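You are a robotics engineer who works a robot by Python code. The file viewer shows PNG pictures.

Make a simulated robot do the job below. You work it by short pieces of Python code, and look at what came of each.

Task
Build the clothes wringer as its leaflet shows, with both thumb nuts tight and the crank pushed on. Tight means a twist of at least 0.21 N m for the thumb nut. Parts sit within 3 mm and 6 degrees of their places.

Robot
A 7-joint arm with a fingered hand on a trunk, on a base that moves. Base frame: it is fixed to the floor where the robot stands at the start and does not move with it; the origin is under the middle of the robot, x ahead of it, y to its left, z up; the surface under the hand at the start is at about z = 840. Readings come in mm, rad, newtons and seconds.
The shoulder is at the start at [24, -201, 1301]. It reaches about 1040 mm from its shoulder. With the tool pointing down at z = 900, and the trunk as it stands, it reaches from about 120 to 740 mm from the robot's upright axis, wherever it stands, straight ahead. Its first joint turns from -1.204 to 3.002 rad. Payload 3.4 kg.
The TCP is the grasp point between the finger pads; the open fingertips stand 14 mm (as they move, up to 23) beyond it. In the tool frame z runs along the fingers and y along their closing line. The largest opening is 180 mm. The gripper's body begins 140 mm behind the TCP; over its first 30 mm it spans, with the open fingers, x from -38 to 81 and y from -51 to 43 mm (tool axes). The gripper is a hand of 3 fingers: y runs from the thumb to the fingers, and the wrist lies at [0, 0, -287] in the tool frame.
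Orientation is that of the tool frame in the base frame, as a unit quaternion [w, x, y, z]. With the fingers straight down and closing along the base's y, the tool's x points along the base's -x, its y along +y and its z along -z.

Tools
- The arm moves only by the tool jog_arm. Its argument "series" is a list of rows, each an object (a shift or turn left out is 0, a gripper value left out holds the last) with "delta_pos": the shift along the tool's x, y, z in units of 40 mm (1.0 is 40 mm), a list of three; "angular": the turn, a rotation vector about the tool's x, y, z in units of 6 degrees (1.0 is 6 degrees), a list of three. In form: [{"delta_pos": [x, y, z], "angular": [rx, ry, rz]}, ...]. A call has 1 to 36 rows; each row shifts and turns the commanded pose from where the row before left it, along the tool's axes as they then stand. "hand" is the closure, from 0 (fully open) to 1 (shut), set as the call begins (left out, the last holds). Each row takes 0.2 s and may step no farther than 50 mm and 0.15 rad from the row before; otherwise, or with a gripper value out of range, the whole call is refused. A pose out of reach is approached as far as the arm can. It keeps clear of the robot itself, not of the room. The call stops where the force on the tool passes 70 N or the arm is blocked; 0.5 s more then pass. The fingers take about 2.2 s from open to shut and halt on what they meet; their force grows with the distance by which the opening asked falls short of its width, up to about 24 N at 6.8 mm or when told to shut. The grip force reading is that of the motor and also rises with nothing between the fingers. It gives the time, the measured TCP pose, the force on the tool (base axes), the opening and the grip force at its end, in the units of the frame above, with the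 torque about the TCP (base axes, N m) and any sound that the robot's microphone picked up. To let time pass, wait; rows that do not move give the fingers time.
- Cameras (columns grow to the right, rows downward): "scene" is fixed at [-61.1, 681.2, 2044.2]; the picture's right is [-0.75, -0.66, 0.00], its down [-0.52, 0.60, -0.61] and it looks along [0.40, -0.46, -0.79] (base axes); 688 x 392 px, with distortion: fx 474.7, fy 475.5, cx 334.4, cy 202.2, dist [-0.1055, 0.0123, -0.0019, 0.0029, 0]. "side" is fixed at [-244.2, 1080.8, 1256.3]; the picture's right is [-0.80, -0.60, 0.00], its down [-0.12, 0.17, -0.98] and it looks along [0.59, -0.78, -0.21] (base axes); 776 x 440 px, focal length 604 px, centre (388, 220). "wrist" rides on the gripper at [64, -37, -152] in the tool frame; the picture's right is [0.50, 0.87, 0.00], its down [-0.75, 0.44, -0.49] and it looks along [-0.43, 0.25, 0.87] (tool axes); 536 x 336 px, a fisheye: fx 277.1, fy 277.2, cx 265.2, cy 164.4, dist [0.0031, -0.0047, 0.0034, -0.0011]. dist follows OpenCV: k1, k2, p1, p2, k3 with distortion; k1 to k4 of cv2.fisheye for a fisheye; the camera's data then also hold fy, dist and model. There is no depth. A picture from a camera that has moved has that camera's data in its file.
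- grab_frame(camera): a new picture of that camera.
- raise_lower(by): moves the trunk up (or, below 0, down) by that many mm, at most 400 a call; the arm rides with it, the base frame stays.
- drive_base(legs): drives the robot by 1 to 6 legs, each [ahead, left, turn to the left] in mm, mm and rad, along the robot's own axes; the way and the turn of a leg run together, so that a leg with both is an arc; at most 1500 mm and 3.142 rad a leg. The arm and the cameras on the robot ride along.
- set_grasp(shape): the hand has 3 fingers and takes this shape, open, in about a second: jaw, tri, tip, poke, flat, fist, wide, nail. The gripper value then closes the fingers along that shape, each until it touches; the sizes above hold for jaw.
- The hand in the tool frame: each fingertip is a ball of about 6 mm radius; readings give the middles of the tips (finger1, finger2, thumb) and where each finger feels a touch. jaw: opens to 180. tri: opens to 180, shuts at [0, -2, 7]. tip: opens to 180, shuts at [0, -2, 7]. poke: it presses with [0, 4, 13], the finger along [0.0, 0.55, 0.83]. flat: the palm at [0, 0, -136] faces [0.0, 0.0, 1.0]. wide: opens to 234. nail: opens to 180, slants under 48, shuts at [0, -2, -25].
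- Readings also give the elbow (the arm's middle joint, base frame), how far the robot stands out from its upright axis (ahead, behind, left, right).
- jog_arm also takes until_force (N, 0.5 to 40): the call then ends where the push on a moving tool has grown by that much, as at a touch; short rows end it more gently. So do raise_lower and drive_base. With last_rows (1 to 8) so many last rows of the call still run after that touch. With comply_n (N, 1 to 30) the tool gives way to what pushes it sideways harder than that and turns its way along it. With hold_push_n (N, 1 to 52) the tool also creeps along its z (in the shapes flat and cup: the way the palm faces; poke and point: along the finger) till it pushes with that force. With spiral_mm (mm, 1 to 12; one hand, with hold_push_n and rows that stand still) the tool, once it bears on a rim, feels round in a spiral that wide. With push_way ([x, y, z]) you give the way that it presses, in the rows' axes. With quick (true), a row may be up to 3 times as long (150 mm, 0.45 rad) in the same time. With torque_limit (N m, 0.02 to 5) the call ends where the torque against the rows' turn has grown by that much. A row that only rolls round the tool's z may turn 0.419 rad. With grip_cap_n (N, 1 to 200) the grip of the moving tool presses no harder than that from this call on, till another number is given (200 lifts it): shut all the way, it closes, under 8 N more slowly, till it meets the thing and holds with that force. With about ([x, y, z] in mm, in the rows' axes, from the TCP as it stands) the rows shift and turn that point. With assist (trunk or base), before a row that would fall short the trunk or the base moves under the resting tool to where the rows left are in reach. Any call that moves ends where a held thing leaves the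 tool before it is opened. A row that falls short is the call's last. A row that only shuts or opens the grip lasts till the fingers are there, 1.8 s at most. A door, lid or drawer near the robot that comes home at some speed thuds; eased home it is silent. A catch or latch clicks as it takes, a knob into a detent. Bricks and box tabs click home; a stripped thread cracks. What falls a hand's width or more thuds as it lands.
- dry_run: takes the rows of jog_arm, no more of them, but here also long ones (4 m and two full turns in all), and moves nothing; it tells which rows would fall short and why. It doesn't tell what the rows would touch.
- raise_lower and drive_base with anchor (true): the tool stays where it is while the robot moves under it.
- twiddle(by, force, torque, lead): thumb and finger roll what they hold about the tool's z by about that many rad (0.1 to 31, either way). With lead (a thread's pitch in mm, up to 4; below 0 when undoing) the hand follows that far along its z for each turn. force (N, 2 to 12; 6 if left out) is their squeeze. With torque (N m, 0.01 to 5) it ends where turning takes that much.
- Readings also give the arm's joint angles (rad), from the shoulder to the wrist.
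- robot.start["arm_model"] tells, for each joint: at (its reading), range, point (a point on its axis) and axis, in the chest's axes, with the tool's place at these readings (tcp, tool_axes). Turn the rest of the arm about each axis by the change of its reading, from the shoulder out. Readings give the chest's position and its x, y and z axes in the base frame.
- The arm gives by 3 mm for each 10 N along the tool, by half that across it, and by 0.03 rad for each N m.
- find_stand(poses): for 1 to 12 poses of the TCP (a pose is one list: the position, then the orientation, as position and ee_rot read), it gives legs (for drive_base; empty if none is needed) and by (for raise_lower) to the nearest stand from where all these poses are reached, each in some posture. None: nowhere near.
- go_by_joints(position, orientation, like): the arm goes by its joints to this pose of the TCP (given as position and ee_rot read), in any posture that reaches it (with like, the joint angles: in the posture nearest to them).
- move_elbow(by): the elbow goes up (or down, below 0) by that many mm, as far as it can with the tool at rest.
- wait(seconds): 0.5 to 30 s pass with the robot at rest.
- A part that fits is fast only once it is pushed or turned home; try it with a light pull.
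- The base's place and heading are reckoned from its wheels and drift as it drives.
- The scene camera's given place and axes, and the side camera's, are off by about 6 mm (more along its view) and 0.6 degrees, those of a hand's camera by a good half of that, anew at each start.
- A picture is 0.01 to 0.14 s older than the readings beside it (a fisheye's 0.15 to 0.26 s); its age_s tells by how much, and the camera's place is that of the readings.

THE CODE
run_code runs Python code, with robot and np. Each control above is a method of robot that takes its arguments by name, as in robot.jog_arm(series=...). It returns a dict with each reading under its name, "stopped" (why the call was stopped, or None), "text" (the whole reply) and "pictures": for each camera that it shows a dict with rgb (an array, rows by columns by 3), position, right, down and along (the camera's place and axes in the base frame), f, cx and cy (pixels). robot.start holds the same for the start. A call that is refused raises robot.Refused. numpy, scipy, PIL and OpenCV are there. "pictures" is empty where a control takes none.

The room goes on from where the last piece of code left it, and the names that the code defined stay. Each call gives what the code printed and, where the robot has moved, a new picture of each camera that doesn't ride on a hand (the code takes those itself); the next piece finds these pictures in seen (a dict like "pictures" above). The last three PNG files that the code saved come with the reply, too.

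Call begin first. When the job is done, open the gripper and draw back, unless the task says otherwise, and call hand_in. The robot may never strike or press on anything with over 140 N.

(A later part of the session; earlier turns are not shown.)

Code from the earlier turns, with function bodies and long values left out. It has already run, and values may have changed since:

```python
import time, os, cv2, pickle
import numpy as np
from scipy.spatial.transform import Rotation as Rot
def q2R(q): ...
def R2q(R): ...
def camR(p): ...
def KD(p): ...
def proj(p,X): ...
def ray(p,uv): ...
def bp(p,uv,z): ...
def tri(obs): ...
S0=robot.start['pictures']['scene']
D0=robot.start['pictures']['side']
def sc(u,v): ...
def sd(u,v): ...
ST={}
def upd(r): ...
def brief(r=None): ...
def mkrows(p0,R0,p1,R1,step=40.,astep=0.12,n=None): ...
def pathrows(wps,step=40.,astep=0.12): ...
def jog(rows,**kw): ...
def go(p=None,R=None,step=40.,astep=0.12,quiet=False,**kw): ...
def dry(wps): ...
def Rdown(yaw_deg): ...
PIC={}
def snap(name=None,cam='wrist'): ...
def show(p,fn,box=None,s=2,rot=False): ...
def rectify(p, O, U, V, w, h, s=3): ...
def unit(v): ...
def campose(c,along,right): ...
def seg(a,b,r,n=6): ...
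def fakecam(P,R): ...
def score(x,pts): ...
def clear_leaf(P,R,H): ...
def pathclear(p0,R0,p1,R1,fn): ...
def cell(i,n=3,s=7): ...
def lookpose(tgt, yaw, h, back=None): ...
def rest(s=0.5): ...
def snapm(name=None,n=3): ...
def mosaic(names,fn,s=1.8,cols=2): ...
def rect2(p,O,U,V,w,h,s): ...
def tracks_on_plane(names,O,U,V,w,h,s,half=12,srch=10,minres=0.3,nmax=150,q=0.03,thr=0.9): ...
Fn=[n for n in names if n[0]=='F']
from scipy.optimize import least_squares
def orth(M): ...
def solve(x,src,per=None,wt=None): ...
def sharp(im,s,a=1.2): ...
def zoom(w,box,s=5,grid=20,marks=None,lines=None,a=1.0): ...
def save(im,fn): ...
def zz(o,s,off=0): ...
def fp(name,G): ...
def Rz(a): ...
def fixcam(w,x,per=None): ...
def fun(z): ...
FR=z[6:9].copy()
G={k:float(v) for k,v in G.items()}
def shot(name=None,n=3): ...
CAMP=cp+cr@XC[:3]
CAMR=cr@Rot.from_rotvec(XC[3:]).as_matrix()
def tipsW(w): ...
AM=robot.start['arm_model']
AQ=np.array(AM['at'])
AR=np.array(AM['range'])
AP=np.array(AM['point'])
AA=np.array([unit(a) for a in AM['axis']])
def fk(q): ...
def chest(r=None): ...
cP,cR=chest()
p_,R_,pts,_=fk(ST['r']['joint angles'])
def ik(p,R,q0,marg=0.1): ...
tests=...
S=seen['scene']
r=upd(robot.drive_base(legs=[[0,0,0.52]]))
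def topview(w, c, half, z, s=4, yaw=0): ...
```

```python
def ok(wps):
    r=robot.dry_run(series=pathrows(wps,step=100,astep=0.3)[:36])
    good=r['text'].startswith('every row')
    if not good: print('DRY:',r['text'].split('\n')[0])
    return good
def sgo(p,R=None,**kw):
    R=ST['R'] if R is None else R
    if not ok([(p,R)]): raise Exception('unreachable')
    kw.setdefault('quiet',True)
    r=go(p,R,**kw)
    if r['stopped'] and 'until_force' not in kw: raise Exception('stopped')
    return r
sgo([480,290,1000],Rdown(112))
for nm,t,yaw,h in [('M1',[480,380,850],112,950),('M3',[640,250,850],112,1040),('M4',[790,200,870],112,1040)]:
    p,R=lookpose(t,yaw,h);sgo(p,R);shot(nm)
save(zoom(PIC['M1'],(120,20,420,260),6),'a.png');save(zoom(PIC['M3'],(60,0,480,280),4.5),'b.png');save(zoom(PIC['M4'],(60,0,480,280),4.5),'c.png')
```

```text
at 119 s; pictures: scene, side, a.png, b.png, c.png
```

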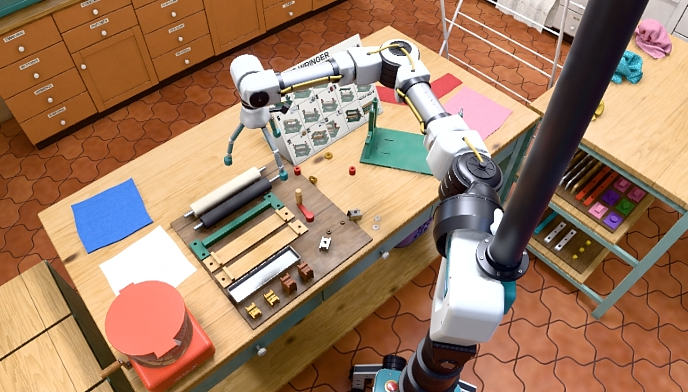

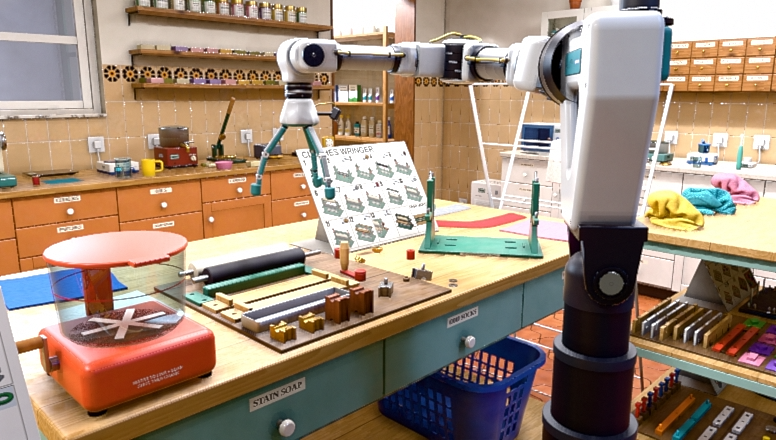

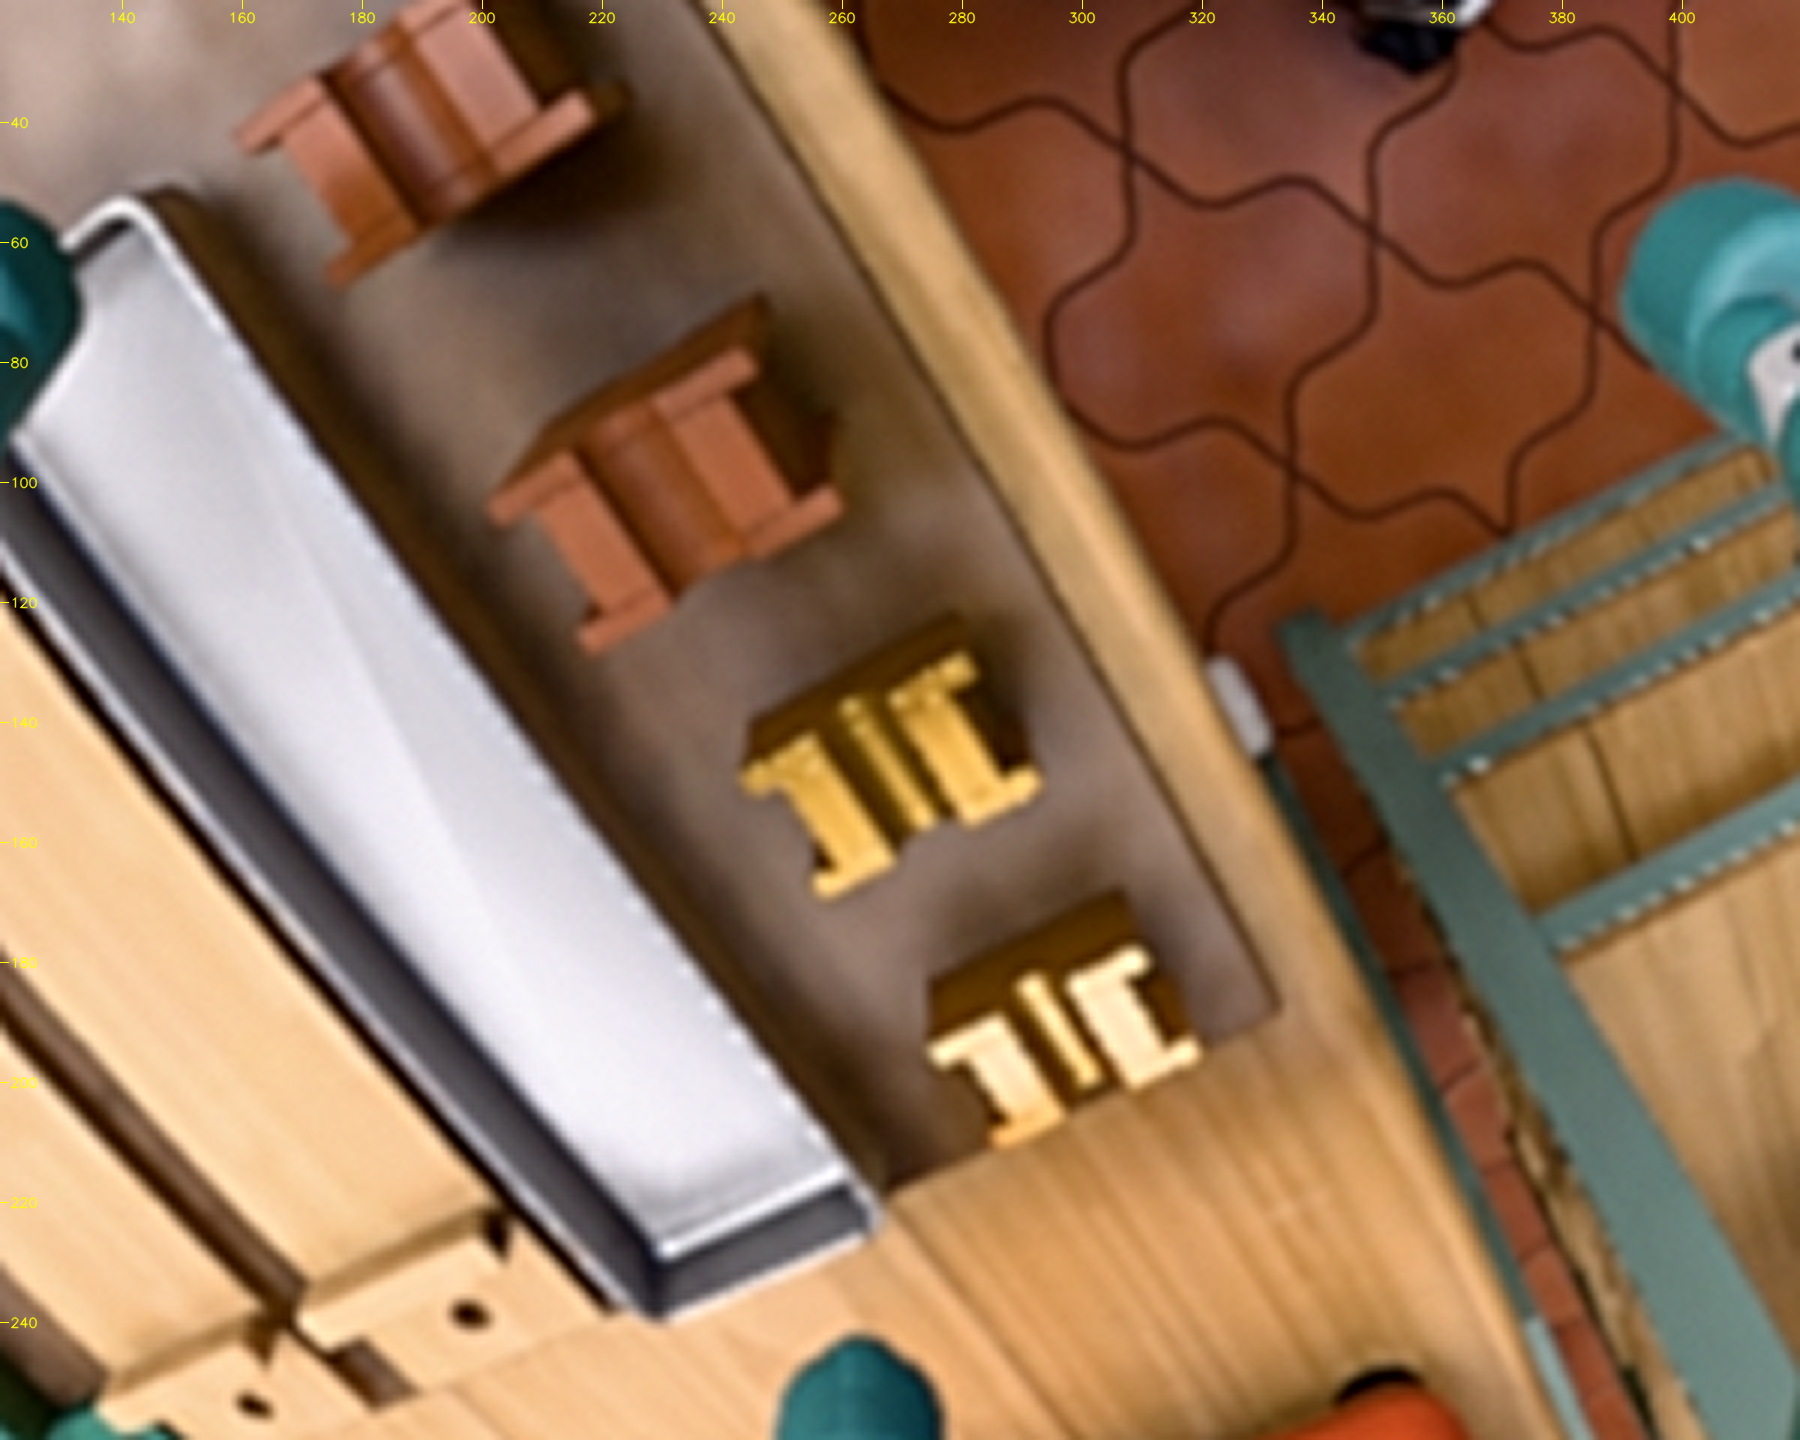

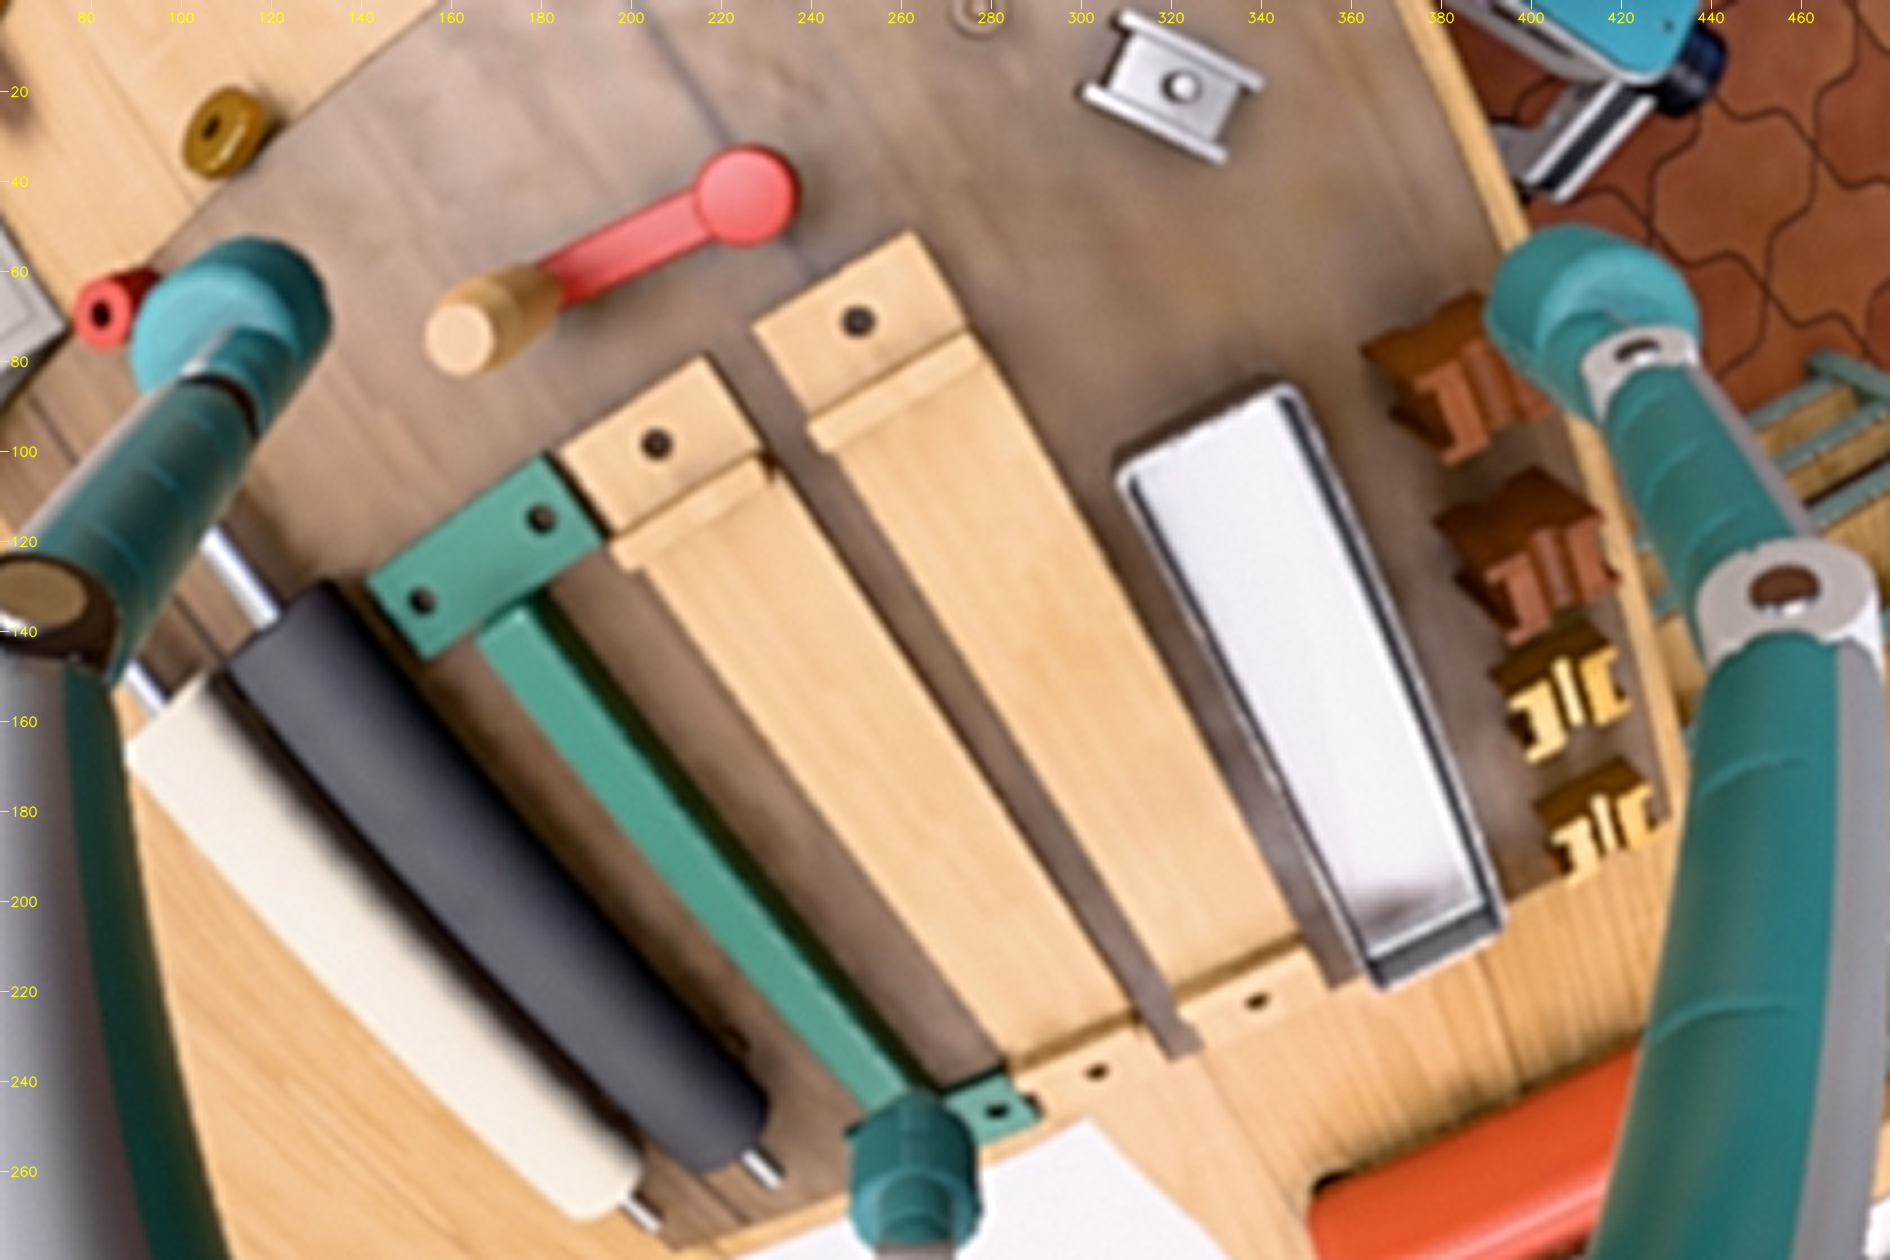

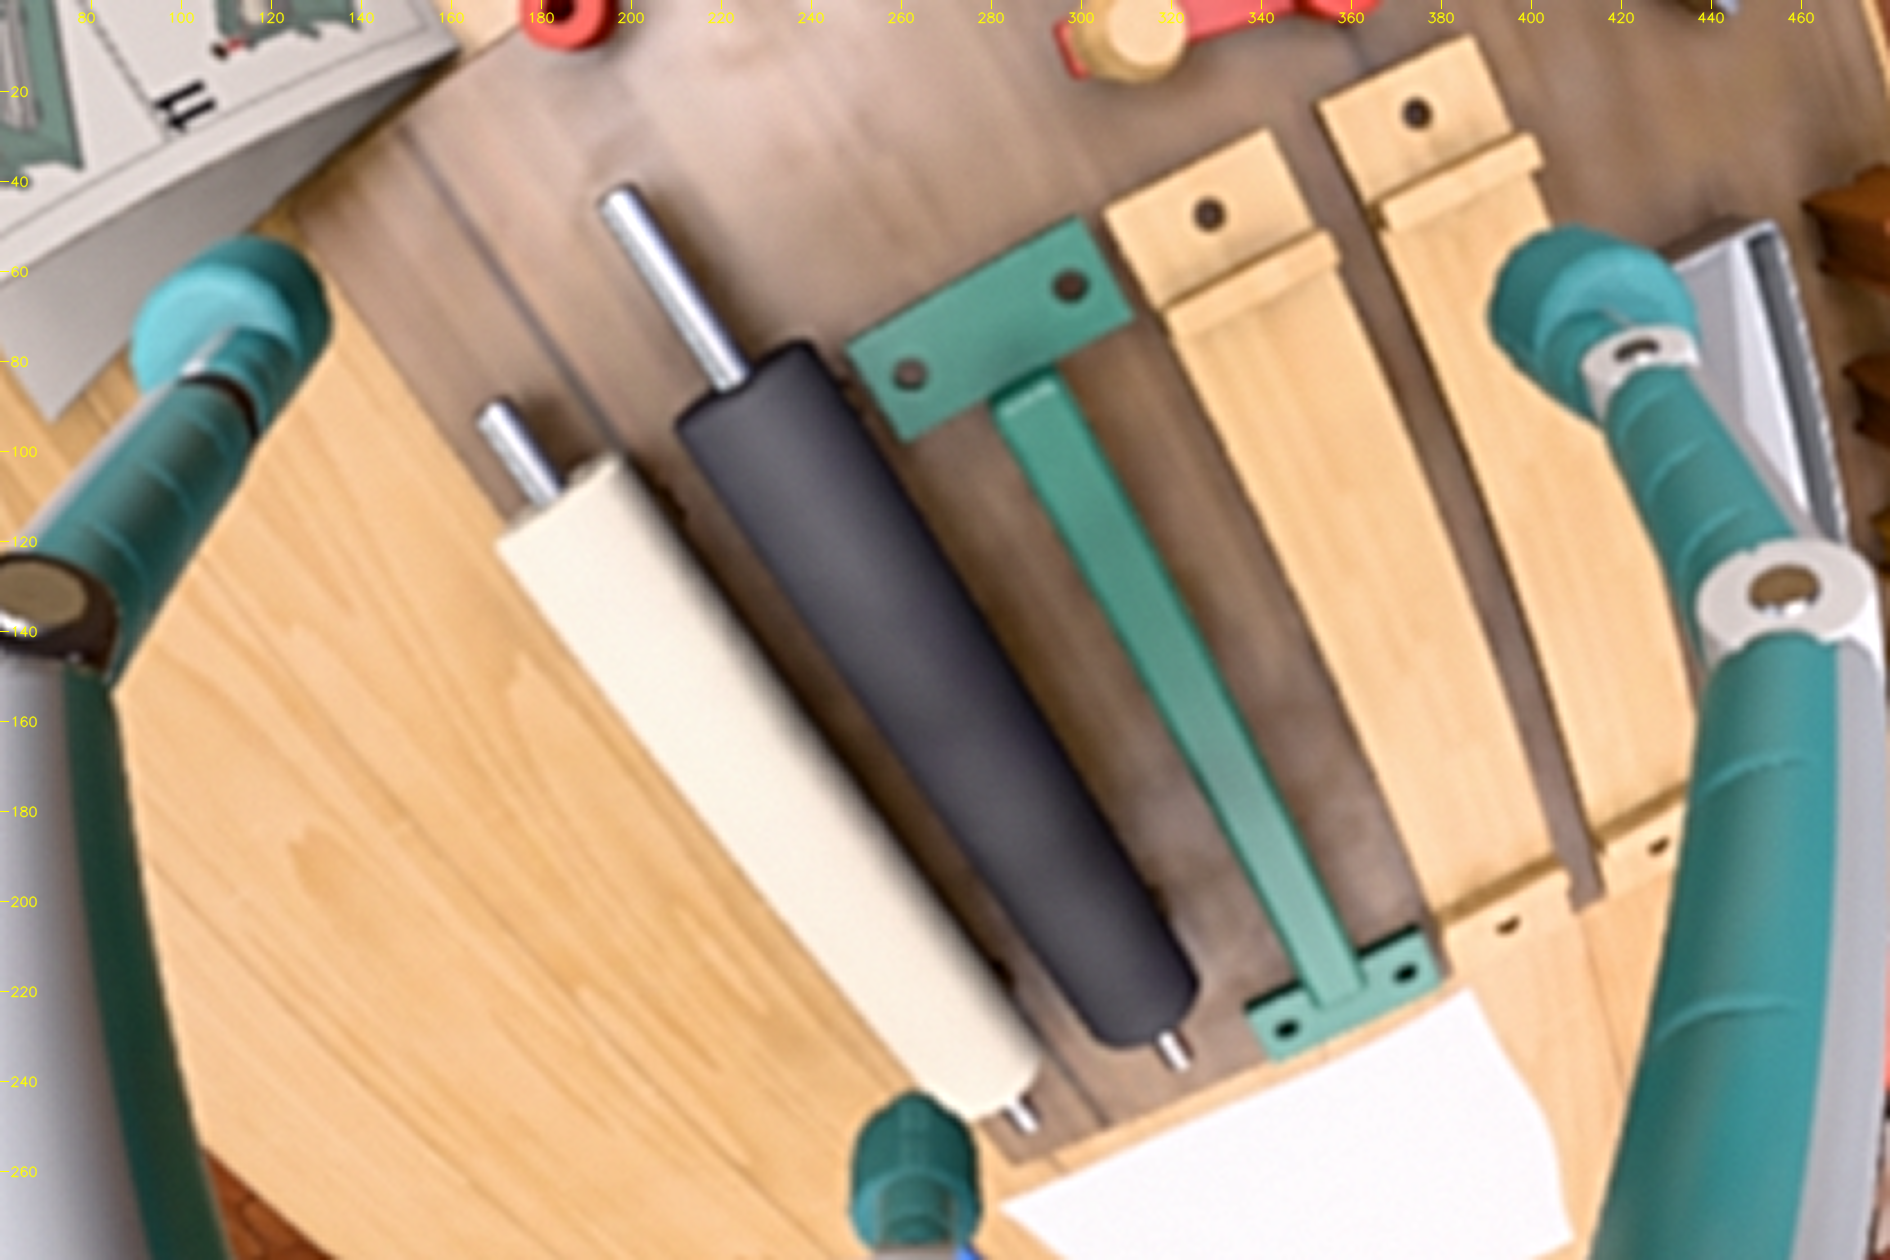

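```python
lib3 = r'''
from scipy.optimize import least_squares
from scipy.ndimage import map_coordinates
class M:
    def __init__(s): s.segs=[];s.circs=[];s.cyls=[];s.occ=[]
    def seg(s,a,b): s.segs.append((np.array(a,float),np.array(b,float)));return s
    def loop(s,P,closed=True):
        for i in range(len(P)-(0 if closed else 1)): s.seg(P[i],P[(i+1)%len(P)])
        return s
    def obox(s,lo,hi):
        s.occ.append((np.r_[np.eye(3),-np.eye(3)],np.r_[np.maximum(lo,hi),-np.minimum(lo,hi)]));return s
    def prism(s,xy,z0,z1,top=True,bot=True,vert=True):
        if top: s.loop([(x,y,z1) for x,y in xy])
        if bot: s.loop([(x,y,z0) for x,y in xy])
        if vert:
            for x,y in xy: s.seg((x,y,z0),(x,y,z1))
        return s
    def box(s,lo,hi,**k):
        s.prism([(lo[0],lo[1]),(hi[0],lo[1]),(hi[0],hi[1]),(lo[0],hi[1])],lo[2],hi[2],**k);return s.obox(np.array(lo,float),np.array(hi,float))
    def circ(s,c,ax,r): s.circs.append((np.array(c,float),unit(ax),r));return s
    def ocyl(s,a,b,r):
        a=np.array(a,float);b=np.array(b,float);ax=unit(b-a);u,v=perp(ax);t=np.arange(16)*np.pi/8
        N=np.cos(t)[:,None]*u+np.sin(t)[:,None]*v
        s.occ.append((np.r_[N,[ax,-ax]],np.r_[N@a+r*0.98,ax@b,-ax@a]));return s
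    def cyl(s,a,b,r,ends=(1,1)):
        a=np.array(a,float);b=np.array(b,float);s.cyls.append((a,b,r))
        if ends[0]: s.circ(a,b-a,r)
        if ends[1]: s.circ(b,b-a,r)
        return s.ocyl(a,b,r)
    def tf(s,R,t):
        m=M();t=np.array(t,float)
        m.segs=[(R@a+t,R@b+t) for a,b in s.segs];m.circs=[(R@c+t,R@a,r) for c,a,r in s.circs];m.cyls=[(R@a+t,R@b+t,r) for a,b,r in s.cyls]
        m.occ=[(N@R.T,d+N@R.T@t) for N,d in s.occ];return m
    def __add__(s,o):
        m=M();m.segs=s.segs+o.segs;m.circs=s.circs+o.circs;m.cyls=s.cyls+o.cyls;m.occ=s.occ+o.occ;return m
    def only_occ(s):
        m=M();m.occ=s.occ;return m
def perp(ax):
    u=np.cross(ax,[0.31,0.53,0.79]);u/=np.linalg.norm(u);return u,np.cross(ax,u)
def sample(m,C,cnt=None,ds=2.5):
    segs=list(m.segs)
    for a,b,r in m.cyls:
        ax=unit(b-a);d=C-a;d=d-ax*(d@ax);D=np.linalg.norm(d);e=d/D;f=np.cross(ax,e);c=min(r/D,1);s_=np.sqrt(1-c*c)
        for sg in (1,-1): o=r*(c*e+sg*s_*f);segs.append((a+o,b+o))
    if cnt is None: cnt=[max(1,int(min(np.linalg.norm(b-a)/ds,np.sqrt(np.linalg.norm(b-a))*12/ds))) for a,b in segs]+[max(8,int(2*np.pi*r/ds*1.3)) for c,a,r in m.circs]
    P=[];T=[]
    if segs:
        A=np.array([s[0] for s in segs]);B=np.array([s[1] for s in segs]);n=np.array(cnt[:len(segs)]);idx=np.repeat(np.arange(len(segs)),n)
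        t=(np.arange(n.sum())-np.repeat(np.cumsum(n)-n,n)+1)/(n[idx]+1)
        D=B-A;P.append(A[idx]+D[idx]*t[:,None]);T.append((D/(np.linalg.norm(D,axis=1)[:,None]+1e-9))[idx])
    for (c,a,r),n in zip(m.circs,cnt[len(segs):]):
        u,v=perp(a);t=np.arange(n)*2*np.pi/n
        P.append(c+r*(np.cos(t)[:,None]*u+np.sin(t)[:,None]*v));T.append(-np.sin(t)[:,None]*u+np.cos(t)[:,None]*v)
    return np.vstack(P),np.vstack(T),cnt
def visible(P,C,occ,eps=0.25):
    vis=np.ones(len(P),bool);D=P-C
    for N,d in occ:
        den=D@N.T;num=(d-eps-N@C)[None]
        with np.errstate(divide='ignore',invalid='ignore'): t=num/den
        lo=np.where(den<0,t,0).max(1);hi=np.where(den>0,t,1).min(1);hi=np.minimum(hi,1)
        vis&=~(np.maximum(lo,0)<hi)
    return vis
def toolpose(w):
    R=camR(w)@CAMR.T;return w['position']-R@CAMP,R
def fingerchain(tip):
    r=np.hypot(tip[0],tip[1]);e=np.array([tip[0],tip[1],0])/max(r,1e-6);return r,e
FDIR=[np.array([.866,.5,0]),np.array([-.866,.5,0]),np.array([0,-1.,0])]
def fingers(tips):
    # joints of each finger in the tool frame: base, knuckle, distal, tip
    out=[]
    for tip,e in zip(tips,FDIR):
        r=tip@e;z=tip[2]
        ang=np.radians(np.interp(r,FK_R,FK_A)) if z>-3 else np.radians(np.interp(r,[5,16,33,60],[58,54,42,25]))
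        d=np.array([r+FL[2]*np.sin(ang),z-FL[2]*np.cos(ang)]);b=np.array(FB);v=d-b;L=min(np.linalg.norm(v),FL[0]+FL[1]-1e-3);v=unit(v)
        a=(FL[0]**2-FL[1]**2+L*L)/(2*L);h=np.sqrt(max(FL[0]**2-a*a,0));k=b+v*a+np.array([v[1],-v[0]])*h
        out.append([e*q[0]+[0,0,q[1]] for q in (b,k,d)]+[np.array(tip,float)])
    return out
def handspheres(tips):
    S=[]
    for b,k,d,t in fingers(tips):
        u=unit(d-t)
        S+=[np.r_[b+(k-b)*s,8.5] for s in np.linspace(0,1,14)]+[np.r_[k+(d-k)*s,7.5] for s in np.linspace(0,1,10)]+[np.r_[d-u*s,7] for s in (6,12,18)]+[np.r_[t+u*s,rr] for s,rr in ((0,6.5),(4,10),(8,11.5),(13,12),(16,11))]
    return np.array(S)
def handvis(w,P,marg=2.0):
    if 'tips' not in w: return np.ones(len(P),bool)
    S=handspheres(w['tips']);c=(S[:,:3]-CAMP)@CAMR;dist=np.linalg.norm(c,axis=1);c=c/dist[:,None];ar=np.arcsin(np.minimum(S[:,3]/dist,1))+marg/277
    q=(P-w['position'])@camR(w);dq=np.linalg.norm(q,axis=1);q=q/dq[:,None]
    return ~(((q@c.T)>np.cos(ar)[None])&(dq[:,None]>dist[None]-S[None,:,3]-2)).any(1)
def adjcam(w,q):
    C=Rot.from_rotvec(q[3:]).as_matrix()@camR(w);d=dict(w)
    # turn about the TCP, as the noise does
    tcp=toolpose(w)[0];d.update(position=tcp+q[:3]+Rot.from_rotvec(q[3:]).as_matrix()@(w['position']-tcp),right=C[:,0],down=C[:,1],along=C[:,2]);return d
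def findedges(w,m,rng_,occ=None,gmin=5,ds=2.5):
    C=w['position'];P,T,cnt=sample(m,C,ds=ds);uv=proj(w,P);H,Wd=w['rgb'].shape[:2]
    v=visible(P,C,m.occ+(occ.occ if occ else []))&handvis(w,P)&(uv[:,0]>6)&(uv[:,0]<Wd-7)&(uv[:,1]>4)&(uv[:,1]<H-5)&(((P-C)@w['along'])>10)
    idx=np.nonzero(v)[0]
    if len(idx)==0: return cnt,idx,np.zeros((0,2)),np.zeros((0,2)),np.zeros(0)
    uv=uv[idx];t=proj(w,P[idx]+T[idx]*0.5)-uv;t/=np.linalg.norm(t,axis=1)[:,None]+1e-9;n=np.c_[-t[:,1],t[:,0]]
    s=np.arange(-rng_-1,rng_+1.01,0.25);prof=0
    if 'lin' not in w: w['lin']=((w['rgb'].astype(np.float32)/255)**1.3*255)
    for o in (-1,0,1):
        Q=uv[:,None,:]+n[:,None,:]*s[None,:,None]+t[:,None,:]*o
        prof=prof+cv2.remap(w['lin'],Q[...,0].astype(np.float32),Q[...,1].astype(np.float32),cv2.INTER_CUBIC,borderMode=cv2.BORDER_REPLICATE)/3
    g=np.linalg.norm(prof[:,4:]-prof[:,:-4],axis=2);s=s[2:-2]
    pk=np.zeros_like(g);pk[:,1:-1]=np.where((g[:,1:-1]>=g[:,:-2])&(g[:,1:-1]>g[:,2:]),g[:,1:-1],0)
    sc=np.sqrt(pk)*np.exp(-0.5*(s/(0.6*rng_))**2)*(pk>gmin);j=sc.argmax(1);k=np.arange(len(j));good=sc[k,j]>0;j=np.clip(j,1,len(s)-2)
    den=g[k,j-1]-2*g[k,j]+g[k,j+1];d=s[j]+0.25*np.clip(0.5*(g[k,j-1]-g[k,j+1])/np.where(den<0,den,-1),-1,1)
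    wt=np.clip(g[k,j]/25,0.2,1)
    return cnt,idx[good],(uv+n*d[:,None])[good],n[good],wt[good]
def fit(views,fn,x0,sig,ranges=(5,3,2,1.5),camsig=(0.6,0.002),occ=None,pts=None,ds=2.5,verbose=True,gmin=5):
    # x0: dict of start values; sig: dict of prior sigmas for the free ones; fn(x,i)->M in the world; pts: [(view index, fn(x)->point, uv)]
    keys=list(sig);x=dict(x0);nv=len(views);nk=len(keys)
    sg=np.r_[[sig[k] for k in keys],np.tile([camsig[0]]*3+[camsig[1]]*3,nv) if camsig else []];z=np.zeros(len(sg))
    def un(z):
        y=z*sg;x=dict(x0);x.update({k:x0[k]+y[i] for i,k in enumerate(keys)})
        return x,([adjcam(w,y[nk+6*i:nk+6*i+6]) for i,w in enumerate(views)] if camsig else views)
    for w in views:
        if 'lin' not in w: w['lin']=((w['rgb'].astype(np.float32)/255)**1.3*255)
    def rp(x,ws): return np.concatenate([(proj(ws[i],f(x))[0]-uv)/0.35 for i,f,uv in pts]) if pts else np.zeros(0)
    if pts:
        z=least_squares(lambda z:np.r_[rp(*un(z)),z],z).x
    J=None
    for rg in ranges:
        x,ws=un(z);E=[findedges(w,fn(x,i),rg,occ,gmin,ds) for i,w in enumerate(ws)]
        def rv(i,x,w):
            cnt,idx,q,n,wt=E[i]
            if len(idx)==0: return np.zeros(0)
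            return ((proj(w,sample(fn(x,i),w['position'],cnt)[0][idx])-q)*n).sum(1)
        wt=np.concatenate([e[4] for e in E])
        for it in range(2):
            x,ws=un(z);r=[rv(i,x,w) for i,w in enumerate(ws)];off=np.cumsum([0]+[len(a) for a in r]);r0=np.concatenate(r);p0=rp(x,ws)
            J=np.zeros((len(r0),len(z)));Jp=np.zeros((len(p0),len(z)))
            for k in range(len(z)):
                z2=z.copy();z2[k]+=0.01;x2,w2=un(z2)
                for i in (range(nv) if k<nk else [(k-nk)//6]): J[off[i]:off[i+1],k]=(rv(i,x2,w2[i])-r[i])/0.01
                Jp[:,k]=(rp(x2,w2)-p0)/0.01
            dz=np.zeros(len(z))
            for irls in range(12):
                e=r0+J@dz;W=wt/(1+(e/max(0.45,rg*0.25))**2)**1.5/0.8**2
                A=J.T@(J*W[:,None])+np.eye(len(z))+Jp.T@Jp;dz=-np.linalg.solve(A,J.T@(W*r0)+z+Jp.T@p0)
            z=z+dz
    x,ws=un(z)
    if verbose and J is not None:
        sd=np.sqrt(np.diag(np.linalg.inv(A)))*sg
        print('fit',' '.join('%s=%.2f(%.2f)'%(k,x[k],sd[i]) for i,k in enumerate(keys)),'| n=%d med=%.2f'%(len(e),np.median(np.abs(e))))
    elif verbose: print('fit',' '.join('%s=%.2f'%(k,x[k]) for k in keys),'res',np.round(rp(x,ws)*0.35,1))
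    return x,ws
def overlay(w,m,box=None,s=5,occ=None,grid=20,pad=15,hand=False,col=(255,0,255),maxw=1000):
    P,T,_=sample(m,w['position'],ds=1.5);v=visible(P,w['position'],m.occ+(occ.occ if occ else []))&handvis(w,P,0)&(((P-w['position'])@w['along'])>10);uv=proj(w,P)
    if box is None:
        lo=np.maximum(uv.min(0)-pad,0);hi=np.minimum(uv.max(0)+pad,w['rgb'].shape[1::-1]);box=(lo[0],lo[1],hi[0],hi[1])
        s=min(s,maxw/max(hi-lo))
    box=[int(b) for b in box];im=zoom(w,box,s,grid)
    for q in uv[v]: cv2.circle(im,tuple((((q-box[:2]+0.5)*s-0.5)*16).astype(int).tolist()),18,col,-1,cv2.LINE_AA,4)
    if hand:
        p,R=toolpose(w)
        for S in handspheres(w['tips']):
            X=p+R@S[:3];q=proj(w,X)[0];cv2.circle(im,tuple(((q-box[:2]+0.5)*s-0.5).astype(int).tolist()),int(S[3]/np.linalg.norm(X-w['position'])*277*s),(255,255,0),1,cv2.LINE_AA)
    return im
def hs(ims):
    h=max(i.shape[0] for i in ims);return np.hstack([np.pad(i,((0,h-i.shape[0]),(0,4),(0,0))) for i in ims])
def vs(ims):
    h=max(i.shape[1] for i in ims);return np.vstack([np.pad(i,((0,4),(0,h-i.shape[1]),(0,0))) for i in ims])
def pose(x,pre=''):
    R=Rz(x[pre+'yaw'])@Rot.from_euler('xy',[x.get(pre+'rx',0),x.get(pre+'ry',0)],degrees=True).as_matrix()
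    return R,np.array([x[pre+'x'],x[pre+'y'],x[pre+'z']])
'''
open('lib3.py','w').write(lib3);exec(lib3)
# finger joints from the thumb's pixels
def onplane(uv,x):
    w=fakecam(np.zeros(3),np.eye(3));d=ray(w,uv);return (CAMP+d*(x-CAMP[0])/d[0])
for nm,k,d in [('open',(65,134),(109,88)),('.5',(72,135),(159,118)),('.7',(91,136),(183,127)),('.8',(104,140),(195,133)),('.9',(121,143),(209,137)),('1',(143,150),(227,145))]:
    print(nm,onplane(k,6),onplane(d,5))
print('nail',onplane((151,137),5),onplane((174,153),5))
```

```text
open [  6.   -77.   -80.31] [  5.   -85.64 -33.11]
.5 [  6.   -74.86 -78.97] [  5.   -55.46 -37.9 ]
.7 [  6.   -69.56 -74.45] [  5.   -43.89 -35.33]
.8 [  6.   -64.86 -72.99] [  5.   -37.68 -35.39]
.9 [  6.   -59.35 -69.94] [  5.   -31.   -32.66]
1 [  6.   -51.27 -67.67] [  5.   -21.62 -31.79]
nail [  5.   -52.42 -55.63] [  5.   -41.13 -58.72]
at 119 s; pictures: none, as the robot has not moved
```

```python
FB=(33,-138);FL=(72,48,41);FK_R=[3,15,24.5,33,51,96];FK_A=[27,23,19,16,6,-15]
lib3=lib3.replace("[58,54,42,25]","[45,41,30,15]");open('lib3.py','w').write(lib3);exec(lib3)
def frame_local(G,base=True):
    m=M();g=G
    if base:
        m.loop([(g['bx']*a,g['by']*b,g['z0']) for a,b in((1,1),(-1,1),(-1,-1),(1,-1))]).obox(np.array([-g['bx'],-g['by'],g['z0']-8]),np.array([g['bx'],g['by'],g['z0']]))
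    for sx in(-1,1):
        x0,x1=sx*g['px']-g['tx'],sx*g['px']+g['tx']
        for sy in(-1,1):
            y0,y1=sy*g['py']-g['ty'],sy*g['py']+g['ty']
            m.box((x0,y0,g['za']+1),(x1,y1,g['zt']),bot=False).obox(np.array([x0,y0,g['z0']]),np.array([x1,y1,g['zt']]))
            yi=sy*(g['py']-g['ty']);yo=sy*(g['py']+g['ty'])
            for x in(x0,x1):
                m.seg((x,yi,g['zs']),(x,yi,g['za'])).seg((x,yo,g['za']),(x,sy*g['ay'],g['za'])).seg((x,yo,g['za']-g['ah']),(x,sy*g['ay'],g['za']-g['ah']))
                m.seg((x,sy*g['gy'],g['z0']),(x,yo,g['gz']))
            m.seg((x0,yi,g['zs']),(x1,yi,g['zs'])).seg((x0,sy*g['ay'],g['za']),(x1,sy*g['ay'],g['za'])).seg((x0,yo,g['za']),(x1,yo,g['za']))
            m.obox(np.array([x0,yo,g['za']-g['ah']]),np.array([x1,sy*g['ay'],g['za']]))
            lg=sx*sy>0
            m.cyl((sx*g['px'],sy*g['py'],g['zt']),(sx*g['px'],sy*g['py'],(g['zl'] if lg else g['zp'])-1.5),g['rl'] if lg else g['rp'],ends=(0,0))
            m.cyl((sx*g['px'],sy*g['qy'],g['za']),(sx*g['px'],sy*g['qy'],g['zq']-1.5),g['rq'],ends=(0,0))
        for x in(x0,x1):
            m.seg((x,-g['py']+g['ty'],g['zs']),(x,g['py']-g['ty'],g['zs'])).seg((x,-g['gy'],g['z0']),(x,g['gy'],g['z0']))
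        n=unit([0,g['gz']-g['z0'],g['gy']-g['py']-g['ty']]);d=n@[0,g['gy'],g['z0']]
        m.occ.append((np.array([[1,0,0],[-1,0,0],[0,0,1],[0,0,-1],n,n*[1,-1,1]],float),np.array([x1,-x0,g['zs'],-g['z0'],d,d])))
    return m
G.update(ah=12,gy=74,gz=914,rl=4,rp=3.5,rq=3.5)
def framefn(x,i=0): return frame_local(x).tf(Rz(x['fyaw']),[x['fx'],x['fy'],x.get('fz',0)])
Fv=[dict(PIC[n+'c'],tips=np.array([[83,48,7],[-83,48,7],[0,-96,7.]])) for n in Fn]
x0=dict(G,fx=FR[0],fy=FR[1],fyaw=FR[2])
t=time.time()
xf,ws=fit(Fv,framefn,x0,dict(fx=2,fy=2,fyaw=1,bx=2,by=2,z0=2,px=1,py=1,tx=1,ty=1,zt=2,zs=2,za=2,ay=2,qy=1,ah=3,gy=4,gz=5,rl=1,rp=1,rq=1),ranges=(3,2,1.5),ds=4);print(time.time()-t)
save(overlay(ws[0],framefn(xf),s=6,maxw=1800),'a.png')
save(hs([overlay(PIC[n],M().seg((0,0,0),(1,0,0)),box=(30,30,500,336),s=2,hand=True) for n in('h_0.8','h_nail0.9')]),'b.png')
```

```text
fit fx=507.37(0.25) fy=-349.61(0.24) fyaw=206.99(0.05) bx=159.88(0.24) by=88.61(0.13) z0=853.10(0.59) px=138.02(0.18) py=24.63(0.05) tx=7.32(0.03) ty=8.40(0.05) zt=1027.73(0.38) zs=913.67(0.54) za=943.04(0.47) ay=87.34(0.23) qy=66.08(0.18) ah=9.94(0.23) gy=74.29(0.28) gz=913.68(0.62) rl=3.87(0.12) rp=3.74(0.14) rq=3.97(0.13) | n=5881 med=0.26
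3.571906328201294
at 119 s; pictures: a.png, b.png
```

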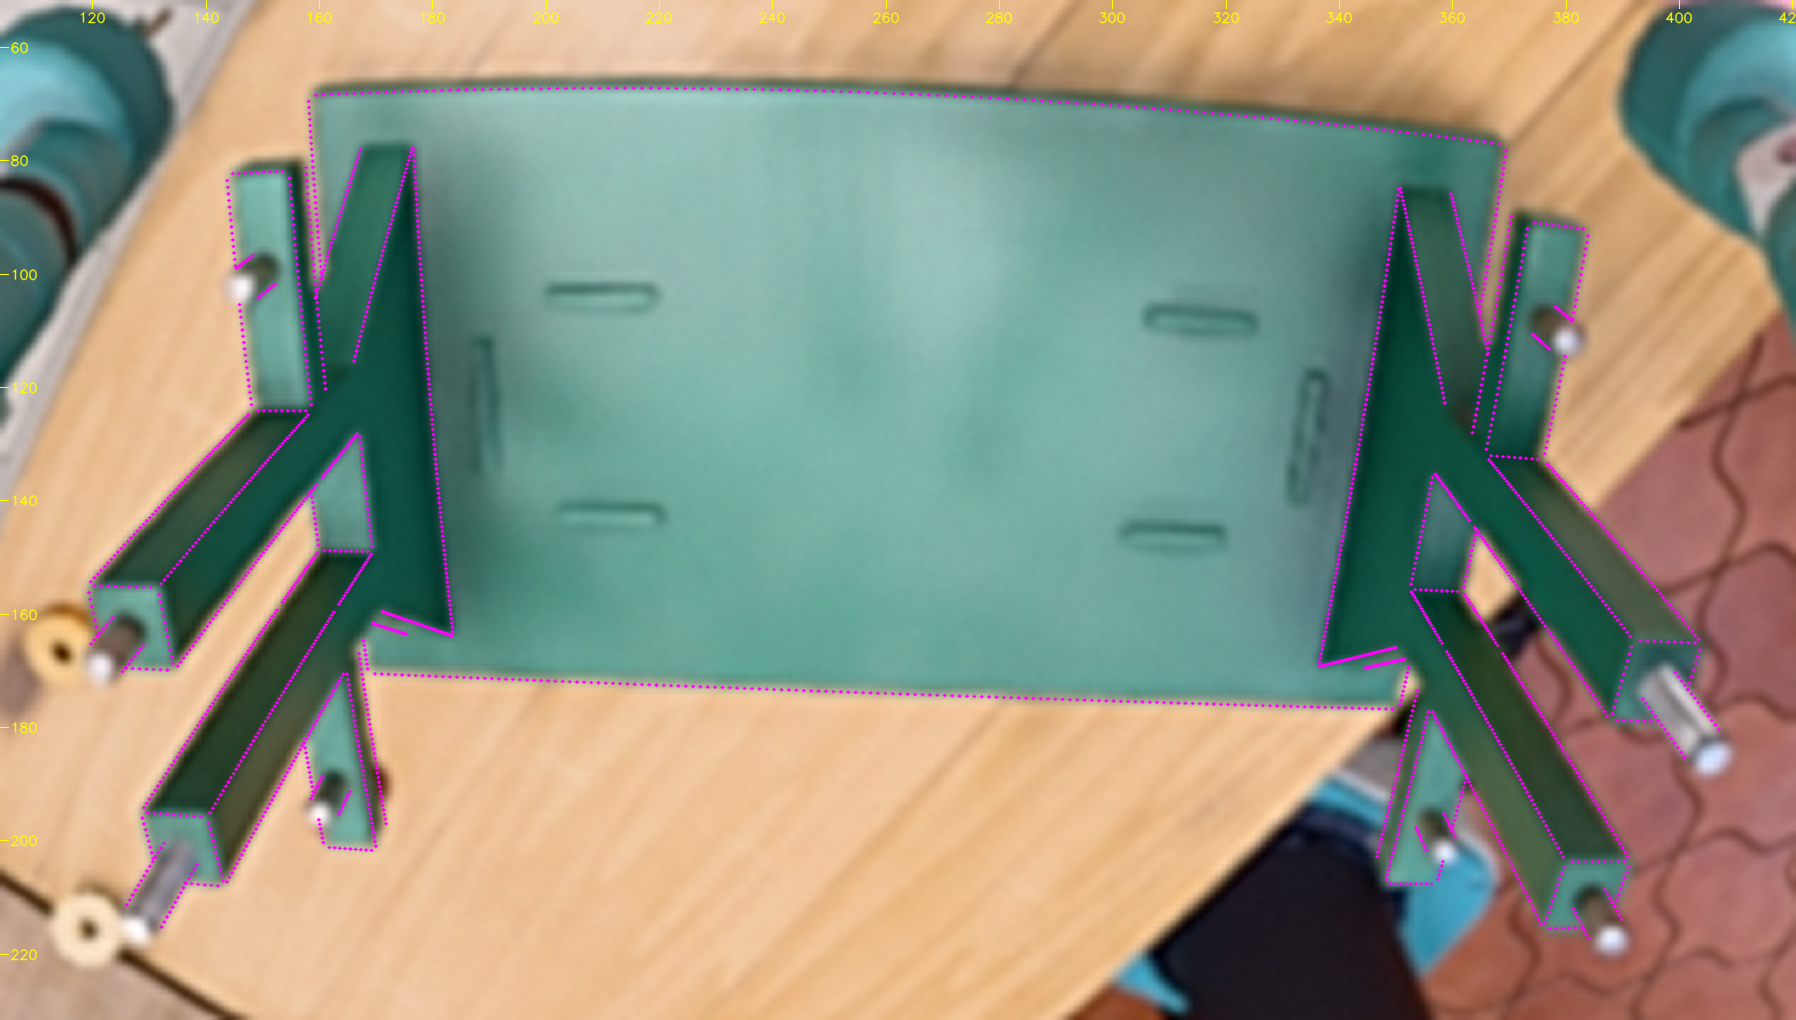

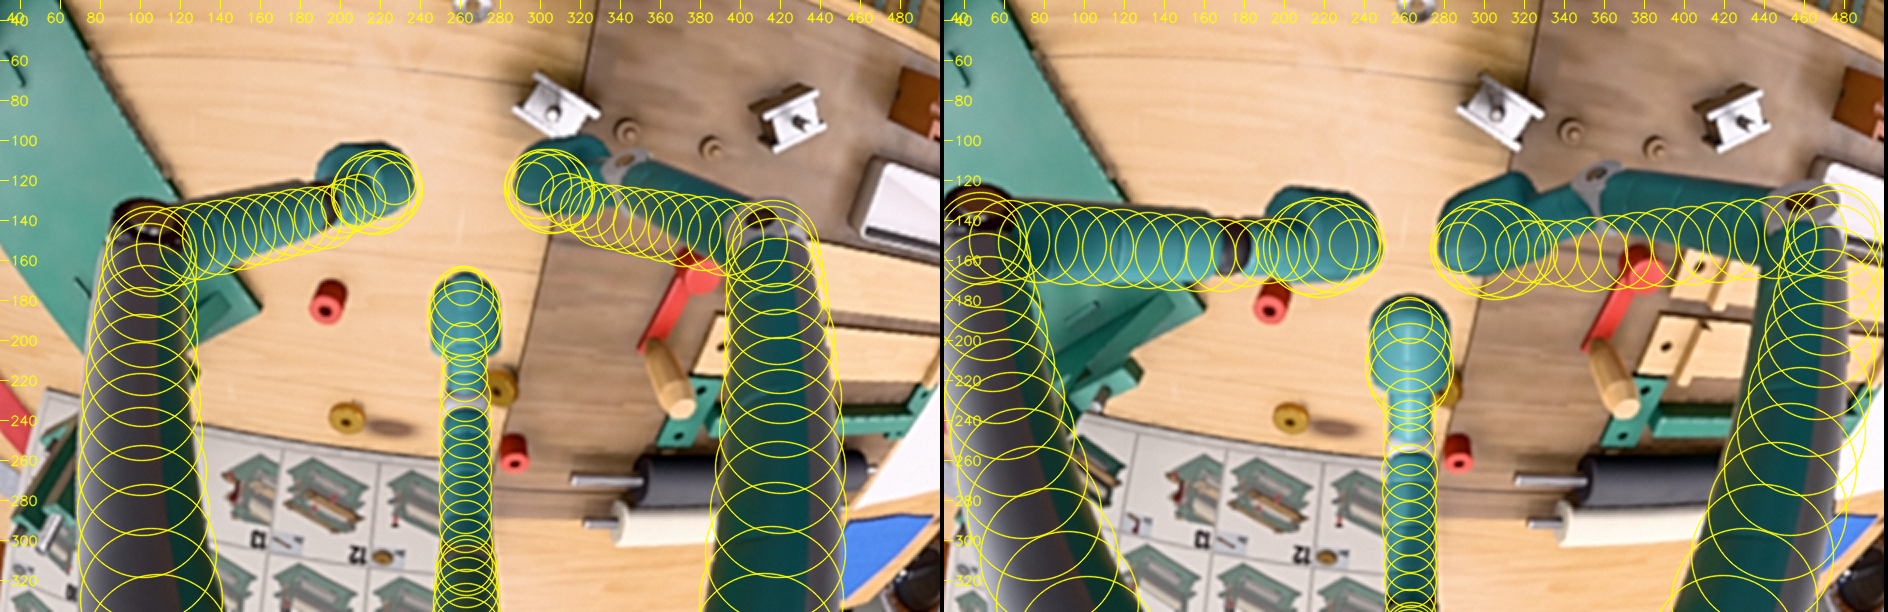

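```python
G={k:float(xf[k]) for k in G}
def onpl(uv,n,off):
    w=fakecam(np.zeros(3),np.eye(3));d=ray(w,uv);n=np.array(n);X=CAMP+d*(off-CAMP@n)/(d@n);return X@FDIR[0],X[2]
for nm,k,d in [('open',(455,131),(423,77)),('.5',(444,131),(382,94)),('.7',(421,136),(354,104)),('.8',(410,139),(342,110)),('.9',(395,143),(327,116)),('1',(379,149),(314,123)),('nail.9',(458,131),(355,117))]:
    print(nm,np.round(onpl(k,[.5,-.866,0],6),1),np.round(onpl(d,[.5,-.866,0],5),1))
sgo([700,230,1040]);sgo([700,260,1040],Rdown(22));
for nm,t,yaw,h in [('M5',[780,200,870],22,1040),('M6',[620,230,850],22,1040),('M7',[480,300,850],-68,980),('M8',[480,150,850],-68,990)]:
    p,R=lookpose(t,yaw,h)
    try: sgo(p,R);shot(nm)
    except Exception as e: print(nm,e)
save(zoom(PIC['M7'],(100,30,430,250),5.5),'a.png');save(zoom(PIC['M6'],(60,0,480,280),4.5),'b.png');save(zoom(PIC['M5'],(60,0,480,280),4.5),'c.png')
```

```text
open [ 76.4 -79.8] [ 93.7 -29.5]
.5 [ 73.6 -76.9] [ 70.9 -25.6]
.7 [ 66.1 -73.1] [ 56.5 -20.9]
.8 [ 62.4 -71.6] [ 49.6 -20.8]
.9 [ 57.2 -69.5] [ 41.5 -18.8]
1 [ 51.2 -68.3] [ 33.9 -19.1]
nail.9 [ 77.1 -80.6] [ 52.3 -34.7]
at 133 s; pictures: scene, side, a.png, b.png, c.png
```

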